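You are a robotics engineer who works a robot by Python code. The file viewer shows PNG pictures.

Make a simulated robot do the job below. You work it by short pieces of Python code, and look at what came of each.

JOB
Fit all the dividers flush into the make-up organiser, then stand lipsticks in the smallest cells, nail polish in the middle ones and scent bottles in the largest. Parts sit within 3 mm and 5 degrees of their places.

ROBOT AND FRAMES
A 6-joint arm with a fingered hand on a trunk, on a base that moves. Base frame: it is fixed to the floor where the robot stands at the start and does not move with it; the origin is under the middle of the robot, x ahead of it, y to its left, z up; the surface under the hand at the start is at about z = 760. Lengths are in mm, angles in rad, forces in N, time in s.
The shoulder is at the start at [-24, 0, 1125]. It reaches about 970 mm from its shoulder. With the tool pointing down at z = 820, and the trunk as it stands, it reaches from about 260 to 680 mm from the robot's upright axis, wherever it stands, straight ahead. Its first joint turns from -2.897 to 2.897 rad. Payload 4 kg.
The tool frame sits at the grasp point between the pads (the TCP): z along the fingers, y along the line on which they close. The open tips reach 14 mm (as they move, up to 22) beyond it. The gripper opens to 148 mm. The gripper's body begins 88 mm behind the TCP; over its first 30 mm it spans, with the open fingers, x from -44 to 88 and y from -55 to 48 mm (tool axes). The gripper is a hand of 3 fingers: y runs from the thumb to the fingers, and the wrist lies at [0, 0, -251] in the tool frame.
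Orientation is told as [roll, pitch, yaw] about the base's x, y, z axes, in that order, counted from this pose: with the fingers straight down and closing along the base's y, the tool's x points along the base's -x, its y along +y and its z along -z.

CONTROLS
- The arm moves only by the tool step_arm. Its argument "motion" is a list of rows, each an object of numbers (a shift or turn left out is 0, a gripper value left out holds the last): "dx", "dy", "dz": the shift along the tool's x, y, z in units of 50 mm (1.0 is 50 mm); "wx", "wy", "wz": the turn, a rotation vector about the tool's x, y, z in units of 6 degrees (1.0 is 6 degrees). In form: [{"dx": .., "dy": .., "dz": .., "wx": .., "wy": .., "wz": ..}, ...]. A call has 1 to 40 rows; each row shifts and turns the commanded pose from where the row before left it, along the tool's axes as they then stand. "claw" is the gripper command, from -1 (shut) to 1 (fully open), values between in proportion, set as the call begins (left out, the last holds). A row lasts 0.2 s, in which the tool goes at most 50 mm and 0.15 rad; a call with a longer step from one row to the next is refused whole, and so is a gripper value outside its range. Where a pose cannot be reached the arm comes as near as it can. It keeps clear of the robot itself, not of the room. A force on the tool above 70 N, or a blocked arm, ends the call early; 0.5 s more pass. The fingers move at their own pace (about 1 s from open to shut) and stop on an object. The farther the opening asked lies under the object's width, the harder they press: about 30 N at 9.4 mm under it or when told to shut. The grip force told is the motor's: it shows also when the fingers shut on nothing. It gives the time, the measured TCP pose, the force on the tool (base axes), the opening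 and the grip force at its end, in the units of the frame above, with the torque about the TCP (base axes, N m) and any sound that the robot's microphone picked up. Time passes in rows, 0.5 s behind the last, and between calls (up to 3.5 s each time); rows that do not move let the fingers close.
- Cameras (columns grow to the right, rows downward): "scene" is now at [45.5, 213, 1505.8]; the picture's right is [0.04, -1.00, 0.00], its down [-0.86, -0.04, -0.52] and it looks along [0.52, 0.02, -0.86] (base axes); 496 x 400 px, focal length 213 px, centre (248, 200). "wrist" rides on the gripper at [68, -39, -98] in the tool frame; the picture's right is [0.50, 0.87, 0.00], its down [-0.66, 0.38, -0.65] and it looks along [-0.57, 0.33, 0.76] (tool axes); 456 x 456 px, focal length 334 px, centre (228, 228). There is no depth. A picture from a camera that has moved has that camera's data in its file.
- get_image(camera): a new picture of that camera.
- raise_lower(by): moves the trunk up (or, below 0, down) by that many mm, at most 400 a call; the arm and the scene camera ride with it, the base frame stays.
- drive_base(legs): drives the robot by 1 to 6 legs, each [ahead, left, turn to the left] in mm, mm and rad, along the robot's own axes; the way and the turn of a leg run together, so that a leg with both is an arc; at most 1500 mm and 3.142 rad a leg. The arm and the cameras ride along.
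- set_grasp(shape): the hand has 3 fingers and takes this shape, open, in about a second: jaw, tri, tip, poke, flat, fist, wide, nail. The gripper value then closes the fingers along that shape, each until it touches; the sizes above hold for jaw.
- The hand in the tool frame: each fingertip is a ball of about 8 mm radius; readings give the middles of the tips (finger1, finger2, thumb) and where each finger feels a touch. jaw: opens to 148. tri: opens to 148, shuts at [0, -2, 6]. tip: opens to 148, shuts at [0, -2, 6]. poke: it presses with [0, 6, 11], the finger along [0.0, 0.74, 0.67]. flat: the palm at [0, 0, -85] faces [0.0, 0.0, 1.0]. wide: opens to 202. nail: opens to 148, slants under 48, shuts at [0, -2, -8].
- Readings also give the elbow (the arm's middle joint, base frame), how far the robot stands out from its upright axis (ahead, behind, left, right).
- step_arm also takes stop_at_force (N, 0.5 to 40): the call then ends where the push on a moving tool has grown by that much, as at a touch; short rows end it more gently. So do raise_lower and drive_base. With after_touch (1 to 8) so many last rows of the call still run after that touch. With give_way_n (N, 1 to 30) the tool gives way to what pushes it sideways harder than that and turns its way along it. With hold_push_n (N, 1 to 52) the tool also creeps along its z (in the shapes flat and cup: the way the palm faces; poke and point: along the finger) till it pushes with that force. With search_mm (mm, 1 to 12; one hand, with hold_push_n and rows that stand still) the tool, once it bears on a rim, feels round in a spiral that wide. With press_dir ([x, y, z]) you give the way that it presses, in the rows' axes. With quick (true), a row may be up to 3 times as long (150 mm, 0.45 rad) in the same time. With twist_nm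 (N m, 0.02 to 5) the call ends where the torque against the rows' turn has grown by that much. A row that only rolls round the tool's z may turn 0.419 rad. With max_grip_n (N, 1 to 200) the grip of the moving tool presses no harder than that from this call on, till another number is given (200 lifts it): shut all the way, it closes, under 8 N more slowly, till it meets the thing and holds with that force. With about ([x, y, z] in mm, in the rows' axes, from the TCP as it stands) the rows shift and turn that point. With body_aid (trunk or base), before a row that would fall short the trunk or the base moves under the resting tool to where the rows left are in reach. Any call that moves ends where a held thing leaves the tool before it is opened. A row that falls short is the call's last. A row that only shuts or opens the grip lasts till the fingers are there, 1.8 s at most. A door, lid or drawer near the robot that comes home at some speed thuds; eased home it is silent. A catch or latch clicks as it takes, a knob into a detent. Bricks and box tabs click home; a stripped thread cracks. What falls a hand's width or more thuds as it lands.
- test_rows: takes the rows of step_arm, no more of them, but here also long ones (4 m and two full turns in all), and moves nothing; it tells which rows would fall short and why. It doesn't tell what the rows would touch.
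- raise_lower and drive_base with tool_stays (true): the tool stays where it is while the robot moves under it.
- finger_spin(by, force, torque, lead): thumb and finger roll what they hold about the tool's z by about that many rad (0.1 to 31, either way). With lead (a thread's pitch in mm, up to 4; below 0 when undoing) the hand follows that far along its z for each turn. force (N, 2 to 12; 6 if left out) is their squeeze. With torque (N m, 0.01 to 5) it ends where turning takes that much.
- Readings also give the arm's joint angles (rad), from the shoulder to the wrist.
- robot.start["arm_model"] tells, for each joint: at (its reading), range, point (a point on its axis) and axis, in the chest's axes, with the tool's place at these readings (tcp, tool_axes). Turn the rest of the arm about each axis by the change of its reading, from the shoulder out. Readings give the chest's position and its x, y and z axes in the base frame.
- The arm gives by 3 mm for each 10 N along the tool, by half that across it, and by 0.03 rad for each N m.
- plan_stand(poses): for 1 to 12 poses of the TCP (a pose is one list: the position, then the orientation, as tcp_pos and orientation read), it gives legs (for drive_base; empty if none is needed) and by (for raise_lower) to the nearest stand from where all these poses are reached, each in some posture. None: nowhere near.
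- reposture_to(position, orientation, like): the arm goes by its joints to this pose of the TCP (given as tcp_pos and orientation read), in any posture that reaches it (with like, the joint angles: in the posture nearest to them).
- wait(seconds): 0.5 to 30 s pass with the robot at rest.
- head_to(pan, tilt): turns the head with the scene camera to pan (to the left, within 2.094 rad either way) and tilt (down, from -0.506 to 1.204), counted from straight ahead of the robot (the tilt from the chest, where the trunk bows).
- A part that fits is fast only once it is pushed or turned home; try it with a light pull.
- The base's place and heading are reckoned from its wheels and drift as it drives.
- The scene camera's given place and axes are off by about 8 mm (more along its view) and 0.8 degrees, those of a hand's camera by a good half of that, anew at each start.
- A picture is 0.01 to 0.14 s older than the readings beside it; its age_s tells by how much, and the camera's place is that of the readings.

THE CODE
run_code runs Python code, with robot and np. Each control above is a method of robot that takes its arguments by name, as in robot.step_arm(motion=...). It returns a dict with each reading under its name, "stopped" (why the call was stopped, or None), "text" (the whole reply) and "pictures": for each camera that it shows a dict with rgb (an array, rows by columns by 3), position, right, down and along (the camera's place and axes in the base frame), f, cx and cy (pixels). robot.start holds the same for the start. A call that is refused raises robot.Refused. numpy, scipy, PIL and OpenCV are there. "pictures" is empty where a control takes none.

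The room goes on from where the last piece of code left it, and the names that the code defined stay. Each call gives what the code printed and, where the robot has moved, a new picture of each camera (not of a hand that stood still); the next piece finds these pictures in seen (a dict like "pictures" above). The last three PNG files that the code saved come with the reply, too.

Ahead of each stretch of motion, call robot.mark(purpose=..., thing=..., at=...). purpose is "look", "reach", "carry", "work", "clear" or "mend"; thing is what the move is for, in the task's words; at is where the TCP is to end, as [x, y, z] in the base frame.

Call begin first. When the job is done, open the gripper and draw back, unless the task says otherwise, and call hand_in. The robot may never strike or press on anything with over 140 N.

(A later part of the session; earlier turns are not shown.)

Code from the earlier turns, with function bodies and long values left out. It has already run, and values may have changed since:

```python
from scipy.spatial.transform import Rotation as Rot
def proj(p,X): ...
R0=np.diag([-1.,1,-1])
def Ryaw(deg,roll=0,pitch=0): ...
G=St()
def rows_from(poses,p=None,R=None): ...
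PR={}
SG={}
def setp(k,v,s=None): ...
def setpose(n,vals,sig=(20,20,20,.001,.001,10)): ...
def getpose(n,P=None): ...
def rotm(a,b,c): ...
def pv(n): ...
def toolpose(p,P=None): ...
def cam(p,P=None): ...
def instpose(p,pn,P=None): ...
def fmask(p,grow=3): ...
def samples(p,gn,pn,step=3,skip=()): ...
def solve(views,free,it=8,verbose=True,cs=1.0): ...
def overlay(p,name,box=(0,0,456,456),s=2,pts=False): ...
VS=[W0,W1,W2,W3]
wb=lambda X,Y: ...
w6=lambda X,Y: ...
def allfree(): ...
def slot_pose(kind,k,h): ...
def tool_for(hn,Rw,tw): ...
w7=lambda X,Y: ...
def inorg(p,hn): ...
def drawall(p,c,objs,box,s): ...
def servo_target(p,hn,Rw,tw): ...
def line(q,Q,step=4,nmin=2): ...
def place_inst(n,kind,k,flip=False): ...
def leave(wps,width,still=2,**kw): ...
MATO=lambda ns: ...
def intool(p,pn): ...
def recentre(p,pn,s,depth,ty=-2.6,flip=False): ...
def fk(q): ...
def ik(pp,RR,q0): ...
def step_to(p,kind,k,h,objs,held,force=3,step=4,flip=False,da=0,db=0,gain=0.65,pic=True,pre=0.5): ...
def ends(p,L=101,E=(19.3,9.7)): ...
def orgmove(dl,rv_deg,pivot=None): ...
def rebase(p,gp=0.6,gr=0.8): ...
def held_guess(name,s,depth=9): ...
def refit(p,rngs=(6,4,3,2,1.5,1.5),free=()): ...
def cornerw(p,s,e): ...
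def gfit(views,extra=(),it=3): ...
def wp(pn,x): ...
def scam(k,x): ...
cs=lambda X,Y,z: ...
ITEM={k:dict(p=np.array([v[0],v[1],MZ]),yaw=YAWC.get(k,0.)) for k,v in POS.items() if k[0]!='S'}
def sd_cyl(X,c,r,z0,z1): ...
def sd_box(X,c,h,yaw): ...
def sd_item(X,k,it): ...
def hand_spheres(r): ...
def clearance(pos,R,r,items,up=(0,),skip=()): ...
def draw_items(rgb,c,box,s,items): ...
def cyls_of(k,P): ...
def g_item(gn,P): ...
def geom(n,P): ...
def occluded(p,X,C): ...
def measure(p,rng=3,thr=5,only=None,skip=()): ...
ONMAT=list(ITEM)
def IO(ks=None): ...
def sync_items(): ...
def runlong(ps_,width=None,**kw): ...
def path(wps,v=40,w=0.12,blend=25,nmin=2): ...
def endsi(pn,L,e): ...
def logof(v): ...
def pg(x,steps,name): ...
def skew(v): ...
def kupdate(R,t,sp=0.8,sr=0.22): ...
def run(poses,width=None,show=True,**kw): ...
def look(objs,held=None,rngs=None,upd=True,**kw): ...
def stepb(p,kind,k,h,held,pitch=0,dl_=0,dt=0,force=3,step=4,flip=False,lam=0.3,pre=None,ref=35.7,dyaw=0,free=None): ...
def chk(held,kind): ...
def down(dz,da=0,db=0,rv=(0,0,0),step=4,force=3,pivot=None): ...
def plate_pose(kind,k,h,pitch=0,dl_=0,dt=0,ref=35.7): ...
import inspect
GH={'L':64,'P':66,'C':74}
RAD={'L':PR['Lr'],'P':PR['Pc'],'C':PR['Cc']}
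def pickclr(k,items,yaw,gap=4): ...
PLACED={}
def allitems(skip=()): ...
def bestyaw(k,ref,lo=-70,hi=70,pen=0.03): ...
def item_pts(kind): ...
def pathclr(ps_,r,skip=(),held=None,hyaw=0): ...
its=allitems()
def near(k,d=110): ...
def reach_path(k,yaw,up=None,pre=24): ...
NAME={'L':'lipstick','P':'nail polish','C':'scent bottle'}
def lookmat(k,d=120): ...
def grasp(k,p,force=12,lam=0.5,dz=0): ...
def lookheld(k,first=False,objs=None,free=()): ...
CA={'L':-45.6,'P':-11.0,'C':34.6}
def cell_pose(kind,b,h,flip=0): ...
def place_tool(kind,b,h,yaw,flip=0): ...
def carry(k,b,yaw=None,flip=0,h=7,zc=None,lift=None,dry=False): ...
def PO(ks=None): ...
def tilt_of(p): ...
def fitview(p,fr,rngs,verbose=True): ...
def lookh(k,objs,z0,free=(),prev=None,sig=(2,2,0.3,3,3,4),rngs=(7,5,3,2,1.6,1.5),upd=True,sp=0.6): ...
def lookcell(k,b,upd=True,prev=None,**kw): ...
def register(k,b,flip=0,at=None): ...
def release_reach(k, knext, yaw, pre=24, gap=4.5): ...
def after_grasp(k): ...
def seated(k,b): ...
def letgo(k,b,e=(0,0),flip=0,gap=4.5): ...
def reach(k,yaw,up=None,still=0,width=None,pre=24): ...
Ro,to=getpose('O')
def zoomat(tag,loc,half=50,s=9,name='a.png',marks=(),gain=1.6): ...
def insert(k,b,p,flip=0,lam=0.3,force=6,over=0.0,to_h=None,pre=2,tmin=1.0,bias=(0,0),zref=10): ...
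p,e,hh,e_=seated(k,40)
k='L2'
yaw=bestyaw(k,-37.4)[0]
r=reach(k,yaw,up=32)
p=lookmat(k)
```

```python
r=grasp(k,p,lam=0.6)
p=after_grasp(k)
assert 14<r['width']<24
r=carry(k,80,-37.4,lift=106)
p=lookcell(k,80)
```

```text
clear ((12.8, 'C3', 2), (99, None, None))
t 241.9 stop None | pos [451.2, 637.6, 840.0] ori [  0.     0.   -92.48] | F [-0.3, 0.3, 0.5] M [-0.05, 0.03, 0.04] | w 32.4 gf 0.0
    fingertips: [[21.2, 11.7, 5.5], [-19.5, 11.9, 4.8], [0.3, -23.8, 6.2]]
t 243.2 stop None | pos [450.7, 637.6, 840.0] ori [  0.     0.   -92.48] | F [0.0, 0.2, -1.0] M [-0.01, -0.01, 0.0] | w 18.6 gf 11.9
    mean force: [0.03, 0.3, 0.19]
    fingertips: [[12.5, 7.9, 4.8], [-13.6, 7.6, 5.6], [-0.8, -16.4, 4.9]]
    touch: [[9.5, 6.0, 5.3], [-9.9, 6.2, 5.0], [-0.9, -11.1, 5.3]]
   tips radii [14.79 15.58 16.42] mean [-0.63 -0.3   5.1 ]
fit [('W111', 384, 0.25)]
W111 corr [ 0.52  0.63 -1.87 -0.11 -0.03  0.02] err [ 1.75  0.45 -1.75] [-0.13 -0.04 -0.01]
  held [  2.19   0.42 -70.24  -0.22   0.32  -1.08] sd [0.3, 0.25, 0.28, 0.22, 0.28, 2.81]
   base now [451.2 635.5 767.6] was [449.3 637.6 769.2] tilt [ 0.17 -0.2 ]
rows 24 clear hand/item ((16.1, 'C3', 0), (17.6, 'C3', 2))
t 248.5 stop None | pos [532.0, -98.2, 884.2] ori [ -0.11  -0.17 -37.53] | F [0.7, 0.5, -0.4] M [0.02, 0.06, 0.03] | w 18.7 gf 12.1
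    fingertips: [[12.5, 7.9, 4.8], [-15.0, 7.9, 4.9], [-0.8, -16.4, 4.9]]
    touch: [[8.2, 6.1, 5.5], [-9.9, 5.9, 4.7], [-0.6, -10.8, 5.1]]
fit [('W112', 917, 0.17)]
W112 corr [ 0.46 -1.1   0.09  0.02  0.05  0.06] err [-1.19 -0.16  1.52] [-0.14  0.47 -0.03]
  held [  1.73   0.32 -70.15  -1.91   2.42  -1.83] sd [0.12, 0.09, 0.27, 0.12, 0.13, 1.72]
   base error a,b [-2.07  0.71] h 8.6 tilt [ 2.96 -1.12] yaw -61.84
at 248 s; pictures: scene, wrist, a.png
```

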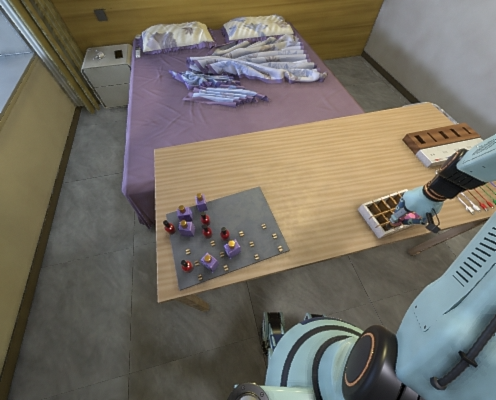

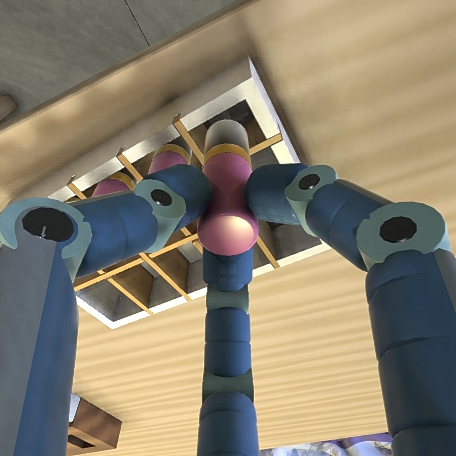

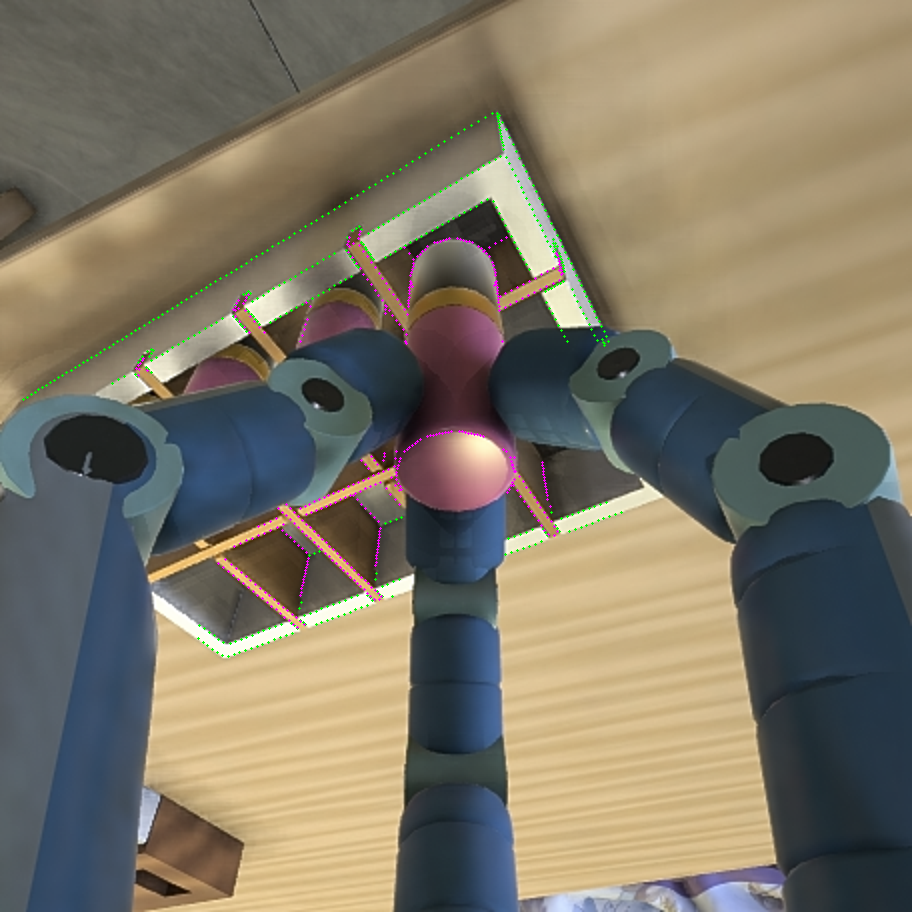

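```python
G.z0=-69.0
p=lookcell(k,80,upd=False,prev=G.hg,sig=(2,2,0.2,0.05,0.05,1))
r=insert(k,80,p,tmin=2.5,lam=0.6)
p,e,hh,e_=seated(k,80)
```

```text
fit [('W113', 893, 0.17)]
W113 corr [ 0.46 -1.1   0.09  0.02  0.05  0.06] err [-0.45 -0.07  0.55] [-0.11  0.44 -0.01]
  held [  1.47   0.31 -69.01  -0.27   0.29  -0.78] sd [0.11, 0.07, 0.18, 0.05, 0.05, 0.9]
   base error a,b [-2.21  0.94] h 9.74 tilt [ 0.52 -0.01] yaw -60.79
resid [-0.44  0.1   0.55] cmd delta org [  1.95  -0.9  -45.4 ] rot [0. 0. 0.]
t 251.2 stop None | pos [533.7, -100.5, 838.5] ori [ -0.11  -0.17 -37.53] | F [0.2, -0.5, 0.9] M [0.01, -0.01, -0.01] | w 18.7 gf 12.1
    fingertips: [[12.5, 7.9, 4.8], [-15.0, 7.9, 4.9], [-0.8, -16.4, 4.9]]
    touch: [[7.9, 6.1, 5.0], [-9.8, 5.6, 5.5], [-1.5, -11.3, 4.4]]
   F org [-0.01 -0.54  0.9 ]
   seated? err a,b [-0.77  0.13] over floor 0.44 eul [ -0.39   0.08 -60.91]
at 251 s; pictures: scene, wrist, a.png
```

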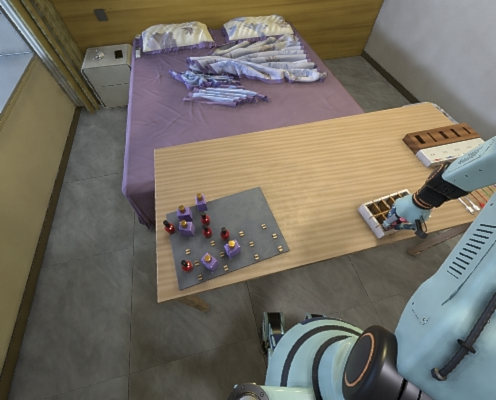

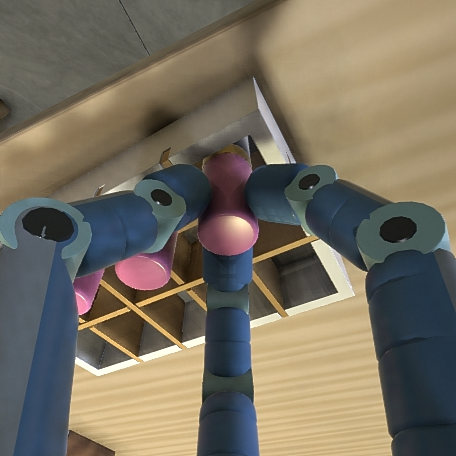

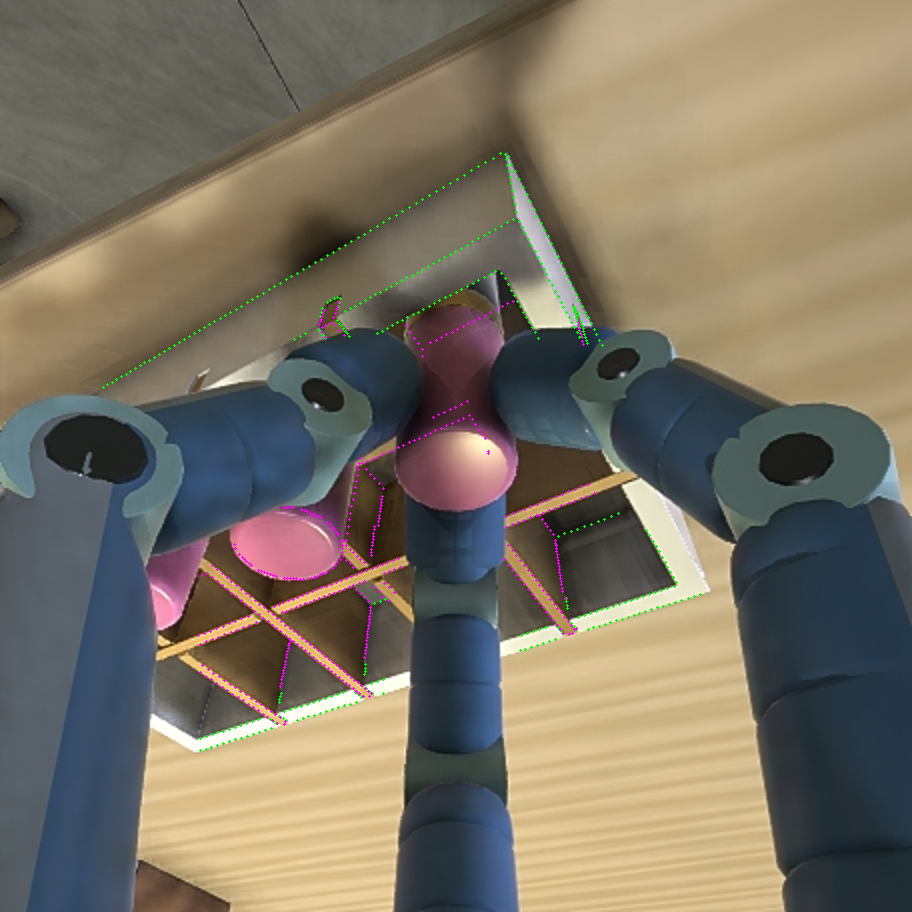

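```python
p=letgo(k,80,e)
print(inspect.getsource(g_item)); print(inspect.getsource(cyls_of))
Ro,to=getpose('O')
its=dict(PLACED); its['P0']=dict(p=to+Ro@np.array([CA['P'],-40,-PR['oF']]),yaw=0)
pos=to+Ro@np.array([CA['P'],0,-PR['oF']+GH['P']+6])
print([(int(y),round(clearance(pos,Ryaw(y),RAD['P']+12.5,its,up=(0,10,25))[0],1)) for y in np.arange(-180,-100,5)])
for j in ONMAT:
    if j[0]=='P': print(j,bestyaw(j,-142),bestyaw(j,-100))
```

```text
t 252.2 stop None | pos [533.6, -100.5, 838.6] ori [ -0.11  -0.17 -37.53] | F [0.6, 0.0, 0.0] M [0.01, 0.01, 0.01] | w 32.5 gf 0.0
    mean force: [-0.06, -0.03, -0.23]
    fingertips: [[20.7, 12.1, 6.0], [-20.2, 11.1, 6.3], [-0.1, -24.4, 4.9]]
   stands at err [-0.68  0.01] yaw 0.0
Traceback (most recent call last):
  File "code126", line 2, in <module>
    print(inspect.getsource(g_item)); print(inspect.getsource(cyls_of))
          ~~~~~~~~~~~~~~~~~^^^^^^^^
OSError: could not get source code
at 252 s; pictures: scene, wrist, b.png
```

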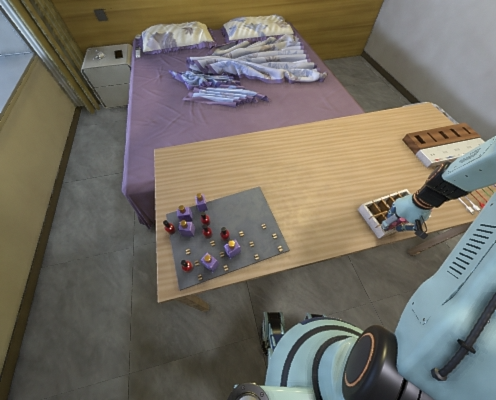

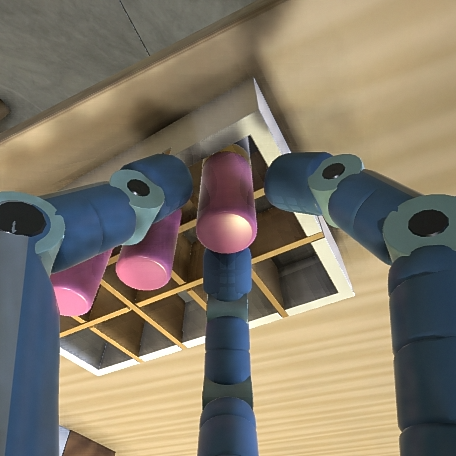

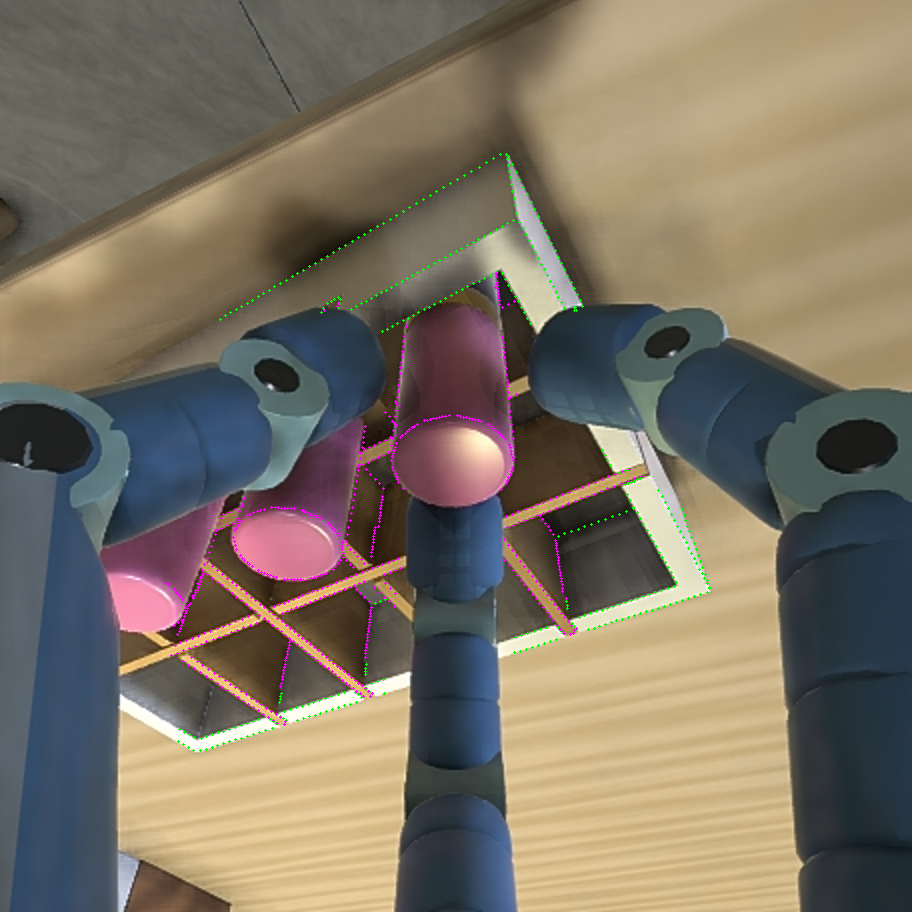

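```python
Ro,to=getpose('O')
its=dict(PLACED); its['P0']=dict(p=to+Ro@np.array([CA['P'],-40,-PR['oF']]),yaw=0)
pos=to+Ro@np.array([CA['P'],0,-PR['oF']+GH['P']+6])
print([(int(y),round(clearance(pos,Ryaw(y),RAD['P']+12.5,its,up=(0,10,25))[0],1)) for y in np.arange(-180,-100,5)])
for j in ONMAT:
    if j[0]=='P': print(j,bestyaw(j,-142),bestyaw(j,-100))
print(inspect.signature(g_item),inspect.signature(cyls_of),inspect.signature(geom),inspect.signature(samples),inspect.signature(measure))
import dis
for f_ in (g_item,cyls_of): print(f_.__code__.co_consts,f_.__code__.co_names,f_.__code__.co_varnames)
V={v['tag']:v for v in VS}
overlay(V['W110'],'a.png',(310,25,456,171),6); overlay(V['W110'],'b.png',(0,60,146,206),6)
```

```text
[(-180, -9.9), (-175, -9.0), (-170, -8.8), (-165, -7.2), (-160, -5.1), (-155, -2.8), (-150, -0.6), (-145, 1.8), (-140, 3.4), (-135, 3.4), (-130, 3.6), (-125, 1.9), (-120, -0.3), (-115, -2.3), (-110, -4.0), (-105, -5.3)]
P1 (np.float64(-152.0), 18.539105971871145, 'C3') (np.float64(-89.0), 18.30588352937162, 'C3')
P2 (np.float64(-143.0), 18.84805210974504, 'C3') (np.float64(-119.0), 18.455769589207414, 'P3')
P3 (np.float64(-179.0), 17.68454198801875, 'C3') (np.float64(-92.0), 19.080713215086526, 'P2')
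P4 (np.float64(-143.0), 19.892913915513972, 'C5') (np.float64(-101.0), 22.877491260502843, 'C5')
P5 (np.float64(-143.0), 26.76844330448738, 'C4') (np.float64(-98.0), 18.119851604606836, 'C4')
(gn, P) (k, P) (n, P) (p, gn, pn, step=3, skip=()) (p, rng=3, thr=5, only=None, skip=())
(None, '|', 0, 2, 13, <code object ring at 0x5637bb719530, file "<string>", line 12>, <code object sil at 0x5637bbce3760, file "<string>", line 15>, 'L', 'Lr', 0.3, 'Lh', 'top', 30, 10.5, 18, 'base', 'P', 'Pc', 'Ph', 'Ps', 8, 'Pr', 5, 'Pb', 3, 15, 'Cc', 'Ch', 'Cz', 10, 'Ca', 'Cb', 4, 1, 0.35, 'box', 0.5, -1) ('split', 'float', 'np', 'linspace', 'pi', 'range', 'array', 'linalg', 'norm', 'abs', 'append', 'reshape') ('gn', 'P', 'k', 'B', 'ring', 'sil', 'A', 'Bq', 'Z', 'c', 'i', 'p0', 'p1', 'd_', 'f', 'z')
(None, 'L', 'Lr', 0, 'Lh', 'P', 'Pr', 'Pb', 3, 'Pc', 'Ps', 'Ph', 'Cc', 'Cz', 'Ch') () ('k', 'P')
at 252 s; pictures: a.png, b.png
```

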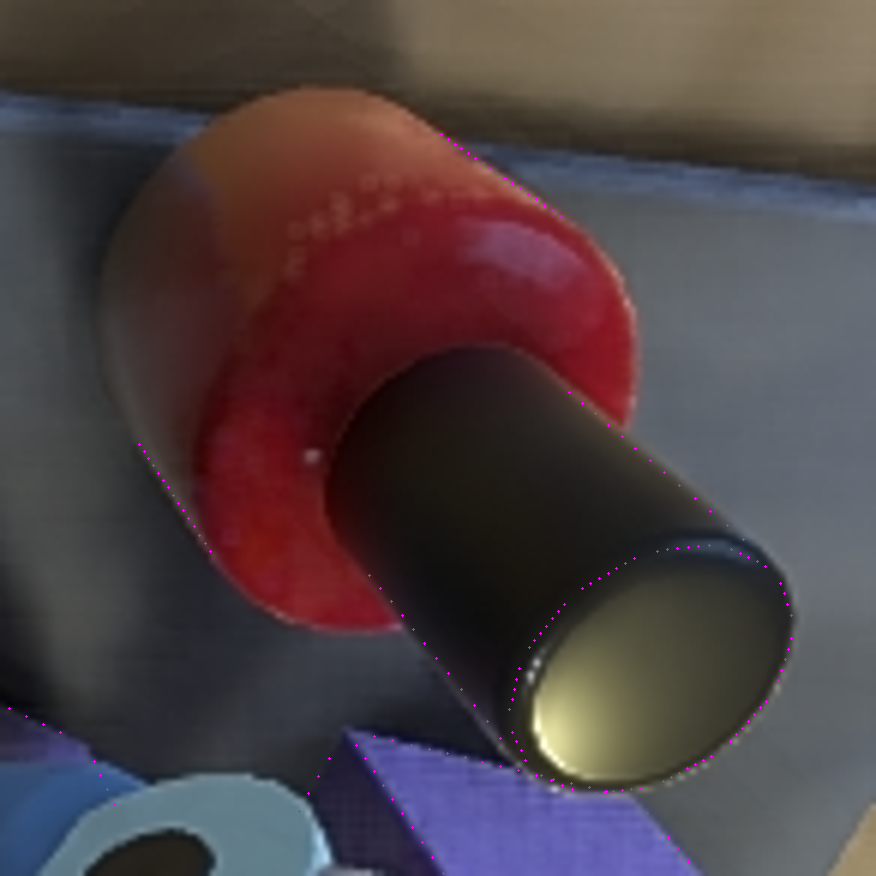

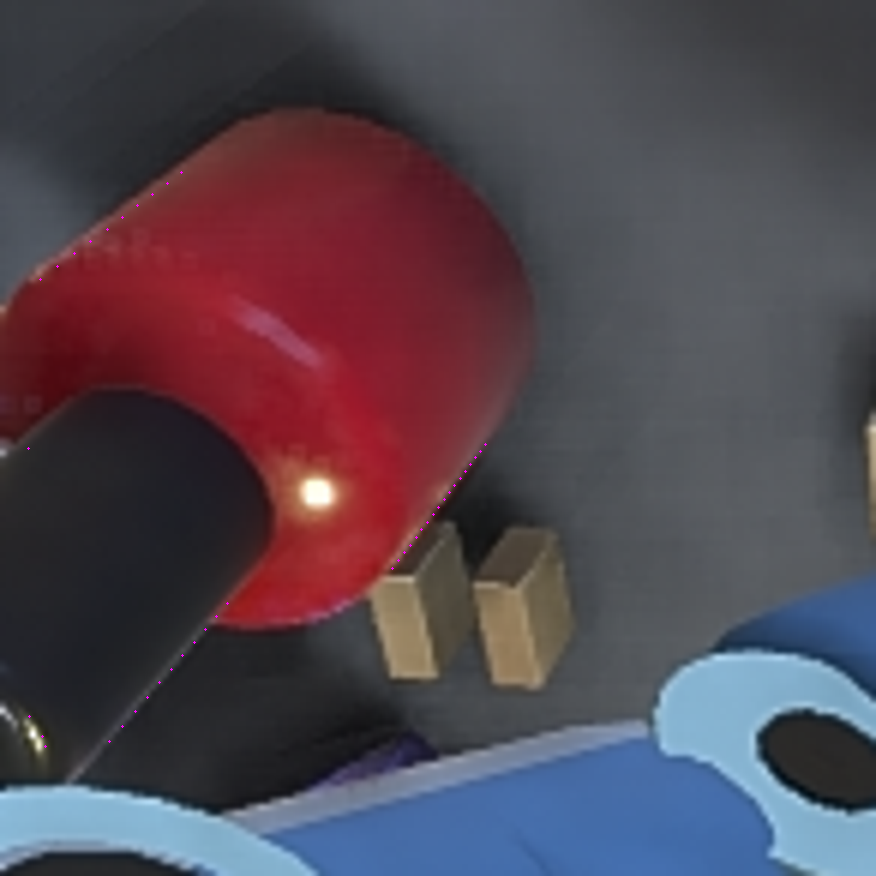

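```python
for gn in ('L|0|100','P|0|100'):
    o=g_item(gn,PR); print(type(o),len(o))
    for x in o:
        print('  ',type(x), getattr(x,'shape',len(x)))
o=g_item('P|0|100',PR)
print(o[0][:3] if not isinstance(o[0],np.ndarray) else o[0]); print(o[1]); print(o[2:])
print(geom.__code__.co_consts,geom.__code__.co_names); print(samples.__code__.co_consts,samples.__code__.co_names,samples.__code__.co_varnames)
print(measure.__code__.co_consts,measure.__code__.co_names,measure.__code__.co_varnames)
print(V['W110']['objs'], list(V['W110']['meas'].keys()))
```

```text
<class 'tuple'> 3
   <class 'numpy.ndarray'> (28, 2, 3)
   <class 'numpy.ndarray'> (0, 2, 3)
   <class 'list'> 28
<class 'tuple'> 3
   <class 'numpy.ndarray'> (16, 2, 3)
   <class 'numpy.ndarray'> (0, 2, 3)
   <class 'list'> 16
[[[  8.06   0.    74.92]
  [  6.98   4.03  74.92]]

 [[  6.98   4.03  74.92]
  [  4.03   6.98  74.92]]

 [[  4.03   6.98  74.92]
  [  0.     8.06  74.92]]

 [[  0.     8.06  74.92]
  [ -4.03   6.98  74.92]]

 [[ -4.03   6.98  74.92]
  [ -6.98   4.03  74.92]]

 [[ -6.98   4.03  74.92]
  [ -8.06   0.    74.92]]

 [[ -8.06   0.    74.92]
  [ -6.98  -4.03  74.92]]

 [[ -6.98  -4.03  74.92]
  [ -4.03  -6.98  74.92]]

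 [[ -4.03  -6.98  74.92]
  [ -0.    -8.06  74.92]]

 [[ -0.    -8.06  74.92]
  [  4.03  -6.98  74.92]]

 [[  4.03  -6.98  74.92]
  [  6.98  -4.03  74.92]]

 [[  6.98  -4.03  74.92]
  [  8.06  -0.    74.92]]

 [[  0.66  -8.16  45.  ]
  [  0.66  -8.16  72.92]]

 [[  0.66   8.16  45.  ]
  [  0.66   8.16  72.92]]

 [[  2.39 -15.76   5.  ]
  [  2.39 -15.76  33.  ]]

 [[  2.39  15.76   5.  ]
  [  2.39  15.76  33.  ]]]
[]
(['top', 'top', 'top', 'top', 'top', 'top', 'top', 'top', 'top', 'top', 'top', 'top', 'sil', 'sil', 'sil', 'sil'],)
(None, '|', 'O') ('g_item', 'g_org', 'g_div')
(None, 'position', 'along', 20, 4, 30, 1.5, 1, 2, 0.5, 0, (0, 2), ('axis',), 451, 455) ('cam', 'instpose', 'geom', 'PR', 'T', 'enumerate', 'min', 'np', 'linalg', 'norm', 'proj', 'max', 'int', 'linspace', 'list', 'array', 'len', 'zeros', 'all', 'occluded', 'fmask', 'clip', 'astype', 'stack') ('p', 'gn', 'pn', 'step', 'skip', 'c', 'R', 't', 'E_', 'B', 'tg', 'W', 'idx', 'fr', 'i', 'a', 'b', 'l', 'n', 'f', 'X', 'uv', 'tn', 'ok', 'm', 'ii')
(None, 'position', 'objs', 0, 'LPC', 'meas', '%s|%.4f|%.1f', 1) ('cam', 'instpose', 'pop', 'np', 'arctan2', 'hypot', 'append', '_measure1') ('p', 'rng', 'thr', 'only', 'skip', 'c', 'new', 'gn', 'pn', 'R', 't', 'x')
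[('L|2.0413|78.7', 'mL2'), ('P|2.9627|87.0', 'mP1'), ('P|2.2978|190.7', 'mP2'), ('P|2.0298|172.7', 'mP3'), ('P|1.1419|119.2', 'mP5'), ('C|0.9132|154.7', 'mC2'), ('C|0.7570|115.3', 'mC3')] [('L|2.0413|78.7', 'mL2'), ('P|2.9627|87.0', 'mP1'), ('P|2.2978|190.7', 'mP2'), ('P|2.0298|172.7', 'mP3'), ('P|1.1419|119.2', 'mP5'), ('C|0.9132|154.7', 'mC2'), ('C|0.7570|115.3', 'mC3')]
at 252 s; pictures: none, as the robot has not moved
```

```python
_g_item0=g_item
setp('Pz',1.5,2.0)
def g_item(gn,P):
    E_,B,tg=_g_item0(gn,P)
    if gn[0]=='P':
        az=float(gn.split('|')[1]); th=az+np.deg2rad(np.linspace(-70,70,11)); r_=P['Pr']*1.004
        pts=np.c_[r_*np.cos(th),r_*np.sin(th),np.full(11,P['Pz'])]
        E_=np.concatenate([E_,np.stack([pts[:-1],pts[1:]],1)]); tg=list(tg)+['base']*10
    return E_,B,tg
vs=[V[t] for t in('W85','W91','W96','W104','W110')]
keep={n:PR[n] for n in PR}
for v in vs:
    for gn,pn in v['objs']:
        pass
fr=['Pz','Pr','Ph','Pc']+['m'+j for j in ONMAT]+['v'+v['tag'] for v in vs]
for v in vs: v['objs']=[(g_,n_) for g_,n_ in v['objs'] if n_[1]!='L']; v['meas']={}
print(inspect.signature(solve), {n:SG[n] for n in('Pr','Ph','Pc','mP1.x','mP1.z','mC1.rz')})
for rng in (4,3,2,1.6,1.5):
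    for v in vs: measure(v,rng)
    sd=solve(vs,fr,verbose=rng==1.5,cs=1)
print({n:(round(PR[n],2),round(float(sd[n]),2)) for n in('Pz','Pr','Ph','Pc')})
for j in ONMAT: print(j,np.round(pv('m'+j)[[0,1,5]],1))
overlay(V['W110'],'a.png',(310,25,456,171),6); overlay(V['W110'],'b.png',(0,60,146,206),6); overlay(V['W104'],'c.png',(0,80,230,310),4)
```

```text
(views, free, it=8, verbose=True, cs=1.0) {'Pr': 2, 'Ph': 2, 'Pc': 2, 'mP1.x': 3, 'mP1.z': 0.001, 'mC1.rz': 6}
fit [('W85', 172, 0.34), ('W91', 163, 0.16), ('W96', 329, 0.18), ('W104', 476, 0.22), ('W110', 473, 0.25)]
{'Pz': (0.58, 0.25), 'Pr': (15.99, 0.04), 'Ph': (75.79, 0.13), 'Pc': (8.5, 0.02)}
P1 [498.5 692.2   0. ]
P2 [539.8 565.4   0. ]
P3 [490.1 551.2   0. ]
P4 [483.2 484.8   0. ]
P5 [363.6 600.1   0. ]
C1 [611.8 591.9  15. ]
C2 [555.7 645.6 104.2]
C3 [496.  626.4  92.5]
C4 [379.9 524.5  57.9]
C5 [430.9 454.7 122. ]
at 252 s; pictures: a.png, b.png, c.png
```

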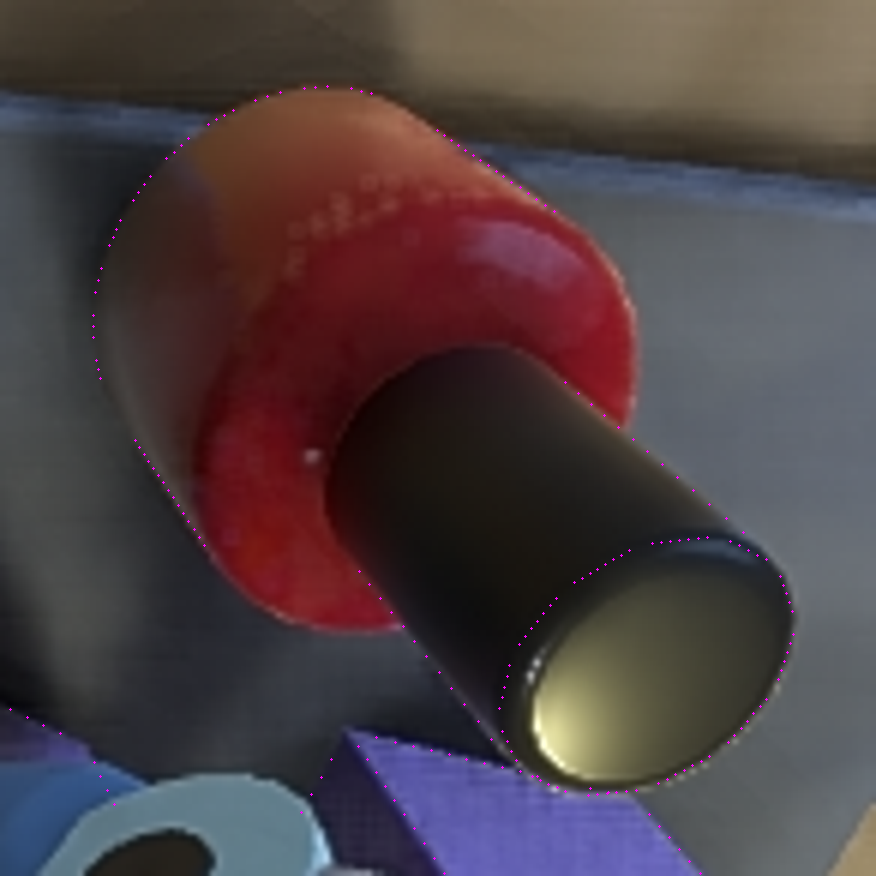

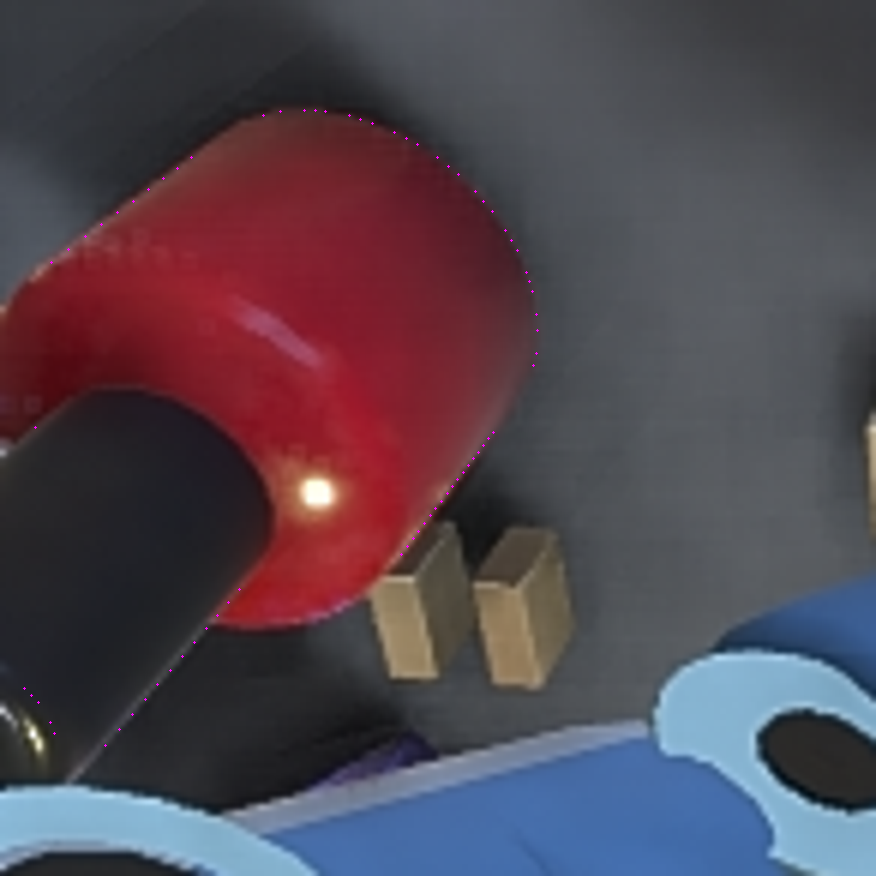

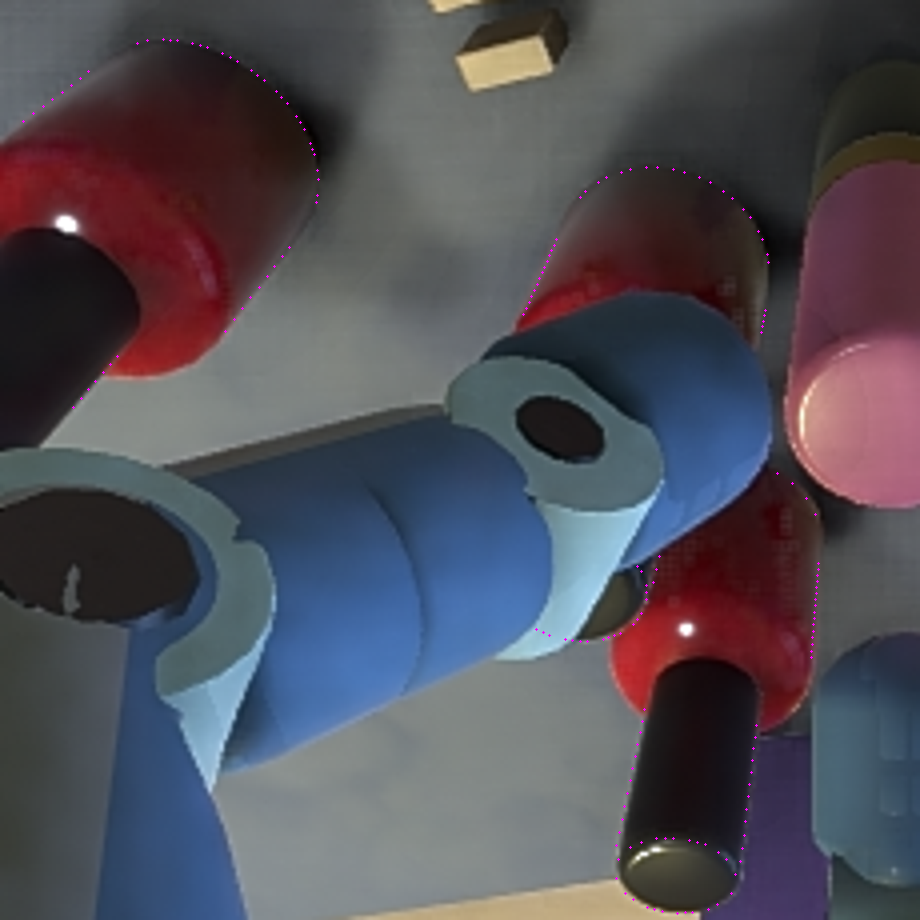

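```python
sync_items(); GH['P']=68; RAD['P']=PR['Pc']
def placeyaw(kind,b,ys,gap=3):
    pos=to+Ro@np.array([CA[kind],b,-PR['oF']+GH[kind]+6])
    cs_=[clearance(pos,Ryaw(y),RAD[kind]+8+gap,PLACED,up=(0,10,25))[0] for y in ys]; i=int(np.argmax(cs_)); return ys[i],round(cs_[i],1)
its=dict(PLACED); its['P0']=dict(p=to+Ro@np.array([CA['P'],0,-PR['oF']]),yaw=0)
pos=to+Ro@np.array([CA['P'],40,-PR['oF']+GH['P']+6])
print([(int(y),round(clearance(pos,Ryaw(y),RAD['P']+11,its,up=(0,10,25))[0],1)) for y in np.arange(-150,-115,4)])
print(placeyaw('P',-80,np.arange(-150,-100,3.)))
def reach(k,yaw,up=None,still=0,width=None,pre=24,rcur=None):
    ps_,g=reach_path(k,yaw,up,pre)
    c=pathclr(ps_,RAD[k[0]]+13); print(k,'yaw',yaw,'rows',len(ps_),'clear',c)
    w=width or 2*RAD[k[0]]+9
    robot.mark(purpose='reach',thing=NAME[k[0]],at=[float(x) for x in g])
    if abs(w-G.r['width'])>3.5:
        # keep the opening until the fingers are clear of what was set down
        r_=(G.r['width'])/2+8; c1_=pathclr(ps_[:3],r_); print('   first rows',c1_); assert c1_[0][0]>-1
        return None,ps_,w
    assert c[0][0]>(-1 if c[0][2]<2 else 2)
    return runlong(ps_,w)
k='P5'; yaw=bestyaw(k,-120)[0]; print(bestyaw(k,-120))
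ps_,g=reach_path(k,yaw,32,24); print(len(ps_),pathclr(ps_,G.r['width']/2+8),[np.round(a-G.p) for a,b in ps_[:4]])
print(robot.test_rows(motion=rows_from(ps_))['text'])
```

```text
[(-150, -0.5), (-146, 1.2), (-142, 2.9), (-138, 4.5), (-134, 6.1), (-130, 4.5), (-126, 2.7), (-122, 1.1), (-118, -0.5)]
(np.float64(-135.0), 6.9)
(np.float64(-121.0), 22.661985097215258, 'C4')
21 ((3.3, 'L2', 0), (99, None, None)) [array([ 0., -0., 10.]), array([-2.,  8., 34.]), array([-10.,  43.,  54.]), array([-20.,  82.,  67.])]
every row is in reach
fingertips at the last pose, as now bent (base frame): [[386.0, 612.0, 863.0], [364.0, 577.0, 863.0], [345.0, 613.0, 864.0]]
at 252 s; pictures: scene, wrist
```

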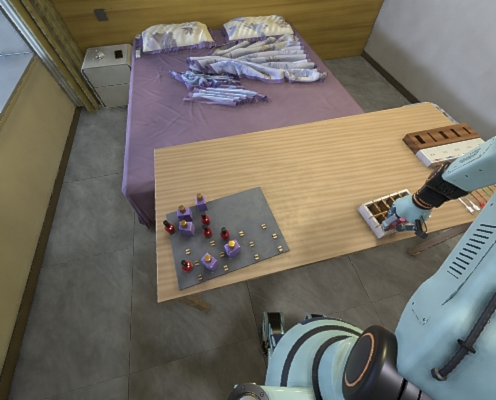

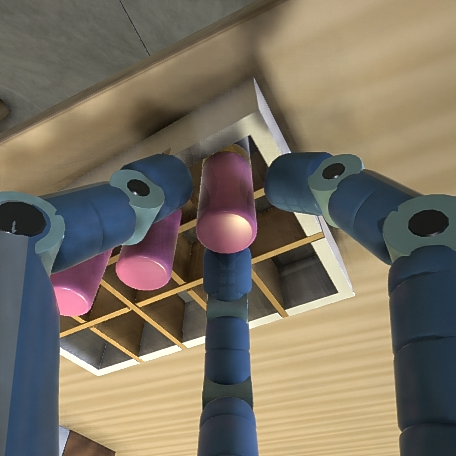

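```python
def reach(k,yaw,up=None,width=None,pre=24):
    ps_,g=reach_path(k,yaw,up,pre); w=max(G.r['width'],width or 0)
    c=pathclr(ps_,w/2+8); print(k,'yaw',yaw,'rows',len(ps_),'clear',c)
    assert c[0][0]>(-0.5 if c[0][2]<2 else 2)
    robot.mark(purpose='reach',thing=NAME[k[0]],at=[float(x) for x in g])
    return runlong(ps_,width)
r=reach(k,yaw,up=32)
p=lookmat(k)
```

```text
P5 yaw -121.0 rows 21 clear ((3.3, 'L2', 0), (99, None, None))
t 256.8 stop None | pos [365.3, 599.1, 873.2] ori [   0.06    0.23 -120.95] | F [0.5, -1.1, 0.1] M [-0.03, 0.03, 0.01] | w 33.1 gf 0.0
    fingertips: [[20.7, 12.1, 6.0], [-20.2, 11.1, 6.3], [-0.1, -24.4, 4.9]]
fit [('W116', 208, 0.21)]
W116 view corr [-0.03  0.16  0.26  0.06  0.04 -0.  ]
   err [ 1.57 -0.6   5.84] [0.23 0.05 0.01]
   P5 [364.1 600.3 769.2   0. ] moved [0.5 0.2]
   C4 [380.  524.6 769.2  58. ] moved [0.  0.1]
target in tool (array([ -0.24,  -1.05, 103.85]), np.float64(59.013018836616446))
at 257 s; pictures: scene, wrist, a.png
```

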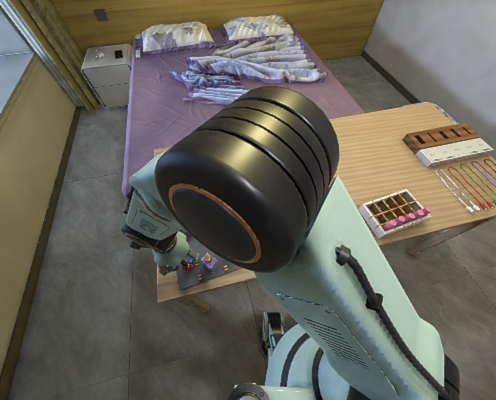

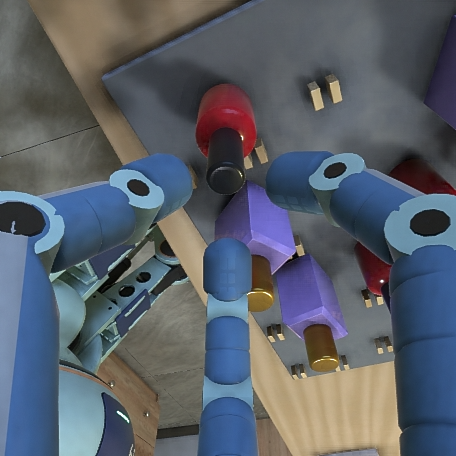

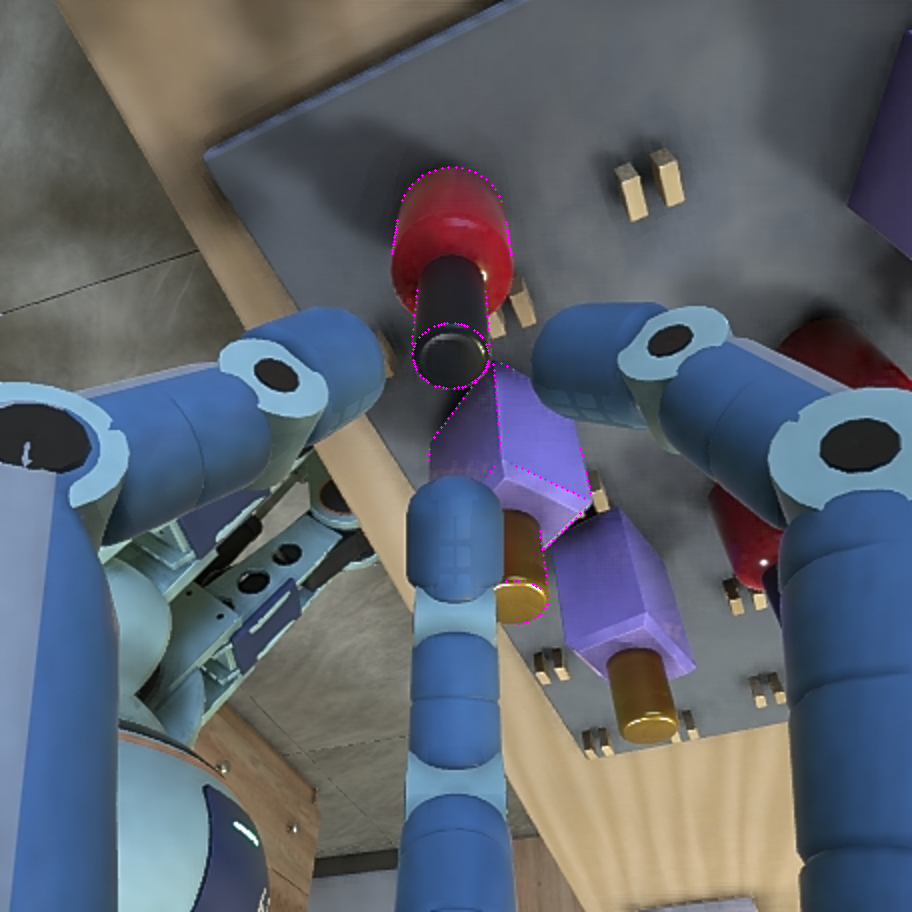

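```python
print('resid',toolpose(p)[1]-G.p)
def after_grasp(k):
    kind=k[0]; ONMAT.remove(k)
    z0=769.2-(G.r['tcp_pos'][2]-0.6)
    Rh=(G.R@R0).T@rotm(0,0,ITEM[k]['yaw'] if kind=='C' else 0); e=Rot.from_matrix(Rh).as_euler('xyz',degrees=True)
    setpose('h0'+k,[0,0,z0,e[0],e[1],e[2] if kind=='C' else 0],(3,3,3,5,5,5))
    zc=G.p[2]; p=lookh(k,IO(near(k,130)),z0,prev='h0'+k)
    R,t=toolpose(p); z1=769.2-(0.55*t[2]+0.3*(G.r['tcp_pos'][2]-0.5)+0.15*zc)
    print('   z0 reading',round(z0,2),'view',round(769.2-t[2],2),'chain',round(769.2-zc,2),'->',round(z1,2))
    v=pv(G.h).copy(); v[2]=z1; setpose(G.h,v,(2,2,0.05,0.4,0.4,3)); fitview(p,['v'+p['tag'],G.h],(3,2,1.5),verbose=False)
    G.z0=z1; G.hg=G.h
    Rh,th=instpose(p,G.h); print('   held',pv(G.h),'base now',np.round(th,1),'was',np.round(ITEM[k]['p'],1),'tilt',np.round(np.rad2deg(Rh[:2,2]),2))
    overlay(p,'a.png'); return p
r=grasp(k,p,lam=0.4,force=14)
p=after_grasp(k)
```

```text
resid [ 0.71 -0.32  2.52]
clear ((22.0, 'C4', 2), (99, None, None))
t 257.8 stop None | pos [364.4, 599.7, 841.8] ori [  -0.06    0.23 -120.95] | F [-0.3, -0.1, 0.5] M [0.0, 0.01, -0.03] | w 33.1 gf 0.1
    fingertips: [[20.7, 12.1, 6.0], [-20.2, 11.1, 6.3], [-0.1, -24.4, 4.9]]
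t 259.4 stop None | pos [364.4, 599.6, 841.8] ori [  -0.06    0.23 -120.95] | F [-0.7, -0.2, 0.5] M [-0.01, -0.02, 0.02] | w 14.1 gf 9.9
    mean force: [-0.16, 0.12, 0.12]
    fingertips: [[11.3, 6.4, 6.1], [-11.2, 5.7, 4.9], [-0.3, -14.5, 5.7]]
    touch: [[7.5, 4.7, 6.2], [-7.1, 3.4, 4.8], [0.5, -8.9, 5.3]]
   tips radii [12.99 12.57 14.5 ] mean [-0.07 -0.8   5.57]
fit [('W117', 161, 0.16)]
W117 corr [-0.38  0.27 -1.05  0.03 -0.04 -0.05] err [-0.05 -0.64 -0.94] [ 0.24 -0.02  0.01]
  held [  0.6   -0.23 -71.86  -1.94   0.76  -2.6 ] sd [0.14, 0.1, 0.28, 0.33, 0.38, 3.23]
   z0 reading -72.0 view -72.05 chain -72.99 -> -72.21
   held [  0.69  -0.16 -72.2   -2.01   0.76  -4.06] base now [363.3 599.5 769. ] was [364.1 600.3 769.2] tilt [ 1.19 -2.01]
at 259 s; pictures: scene, wrist, a.png
```

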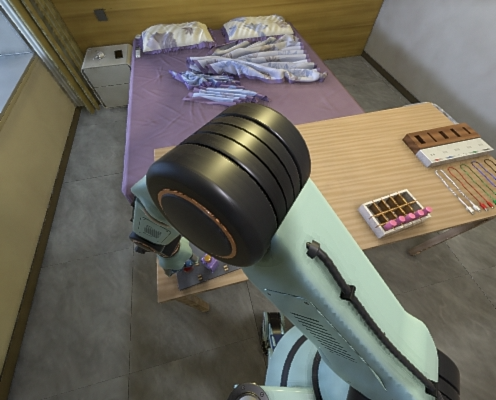

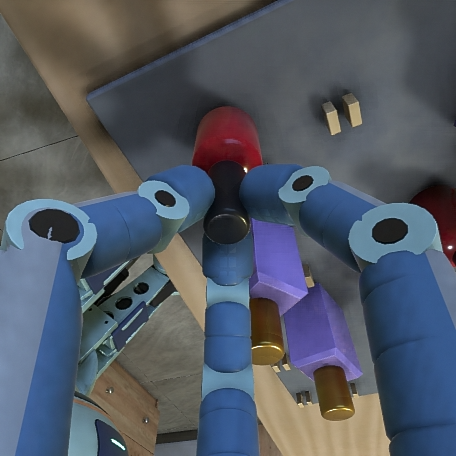

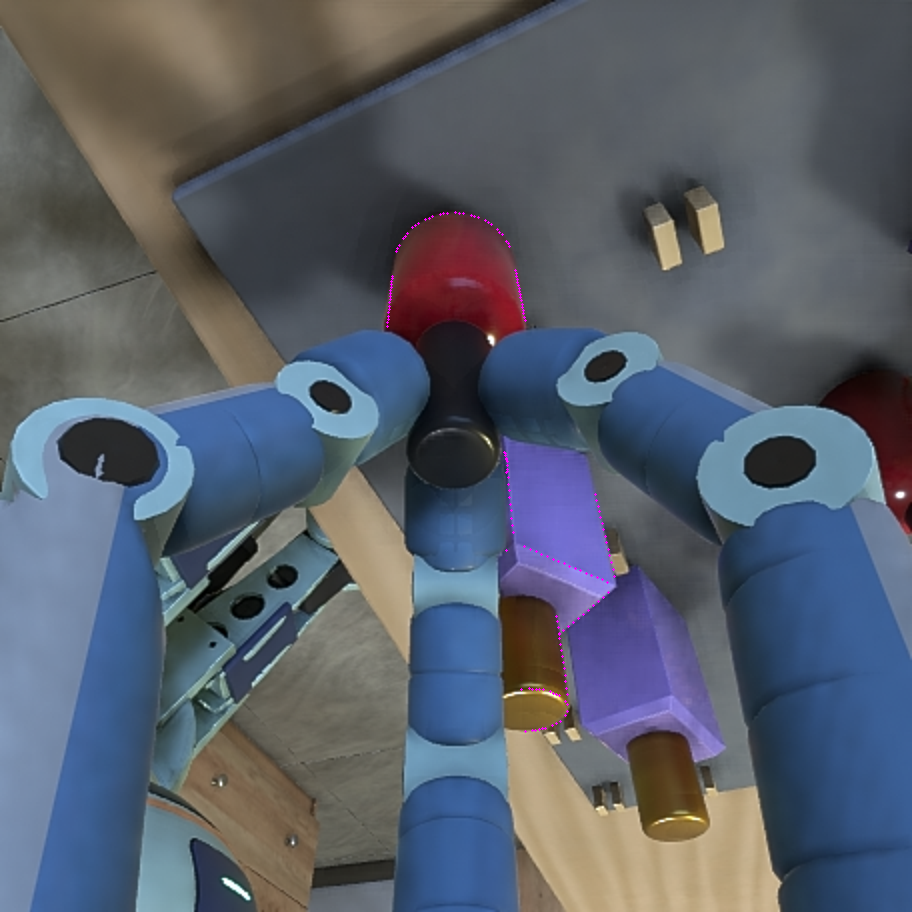

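```python
import cv2
_fmask0=fmask
m_=_fmask0(p); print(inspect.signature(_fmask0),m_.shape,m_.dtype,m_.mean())
def fmask(p,*a,**kw):
    m=_fmask0(p,*a,**kw)
    hs=[(gn,pn) for gn,pn in p.get('objs',[]) if pn.startswith('h') and gn[0] in 'LPC' and '|' in gn]
    if not hs: return m
    gn,pn=hs[0]; kind=gn[0]; Rh,th=instpose(p,pn); c=cam(p); t_=np.linspace(0,2*np.pi,24)
    r_=RAD[kind]+1.5; X=th+np.c_[r_*np.cos(t_),r_*np.sin(t_),np.full(24,PR[kind+'h'])]@Rh.T
    uv=np.array([proj(c,x) for x in X]); mm=m.astype(np.uint8).copy(); cv2.fillPoly(mm,[np.round(uv).astype(np.int32)],0)
    return mm.astype(m.dtype)
_g_item1=g_item
def g_item(gn,P):
    E_,B,tg=_g_item1(gn,P); az=float(gn.split('|')[1]); keep=[]
    # replace the top ring by its far arc (a true outline), laid from the camera's side
    keep=[i for i,t in enumerate(tg) if t!='top']; kind=gn[0]
    r_=(P['Lr'] if kind=='L' else P[kind+'c'])*1.006-P['Tr']; th=az+np.pi+np.deg2rad(np.linspace(-96,96,13))
    pts=np.c_[r_*np.cos(th),r_*np.sin(th),np.full(13,P[kind+'h']+P['Tz'])]
    return np.concatenate([E_[keep],np.stack([pts[:-1],pts[1:]],1)]),B,[tg[i] for i in keep]+['top']*12
setp('Tr',0.0,0.3); setp('Tz',0.0,0.01)
V={v['tag']:v for v in VS}; vs=[V[t] for t in('W85','W91','W96','W104','W110','W116')]
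for v in vs: v['meas']={}
fr=['Pz','Pr','Ph','Pc','Ch','Cc','Ca','Cb','Cz','Tr']+['m'+j for j in ONMAT+['P5']]+['v'+v['tag'] for v in vs]
for rng in (3,2,1.6,1.5):
    for v in vs: measure(v,rng)
    sd=solve(vs,fr,verbose=rng==1.5,cs=1)
print({n:(round(PR[n],2),round(float(sd[n]),2)) for n in fr[:10]})
setpose(G.h,[0.6,-0.2,G.z0,0,0,0],(2,2,0.05,3,3,1)); p['meas']={}
sd=fitview(p,['v'+p['tag'],G.h],(5,3,2,1.5)); print(pv(G.h),{j:round(float(sd[G.h+'.'+j]),2) for j in('x','y','rx','ry')},np.rad2deg(instpose(p,G.h)[0][:2,2]))
overlay(p,'a.png',(160,95,320,255),6); overlay(V['W116'],'b.png',(160,70,320,230),6)
```

```text
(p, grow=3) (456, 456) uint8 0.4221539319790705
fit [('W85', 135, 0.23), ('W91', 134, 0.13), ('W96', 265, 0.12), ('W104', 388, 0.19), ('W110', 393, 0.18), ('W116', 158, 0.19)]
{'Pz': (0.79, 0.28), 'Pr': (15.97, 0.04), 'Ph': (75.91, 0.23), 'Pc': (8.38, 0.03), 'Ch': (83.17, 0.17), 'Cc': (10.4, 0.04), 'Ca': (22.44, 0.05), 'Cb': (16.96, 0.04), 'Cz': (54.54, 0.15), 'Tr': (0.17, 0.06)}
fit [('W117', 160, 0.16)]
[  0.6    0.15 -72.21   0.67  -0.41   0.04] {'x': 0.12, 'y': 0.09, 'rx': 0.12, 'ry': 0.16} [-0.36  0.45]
at 259 s; pictures: a.png, b.png
```

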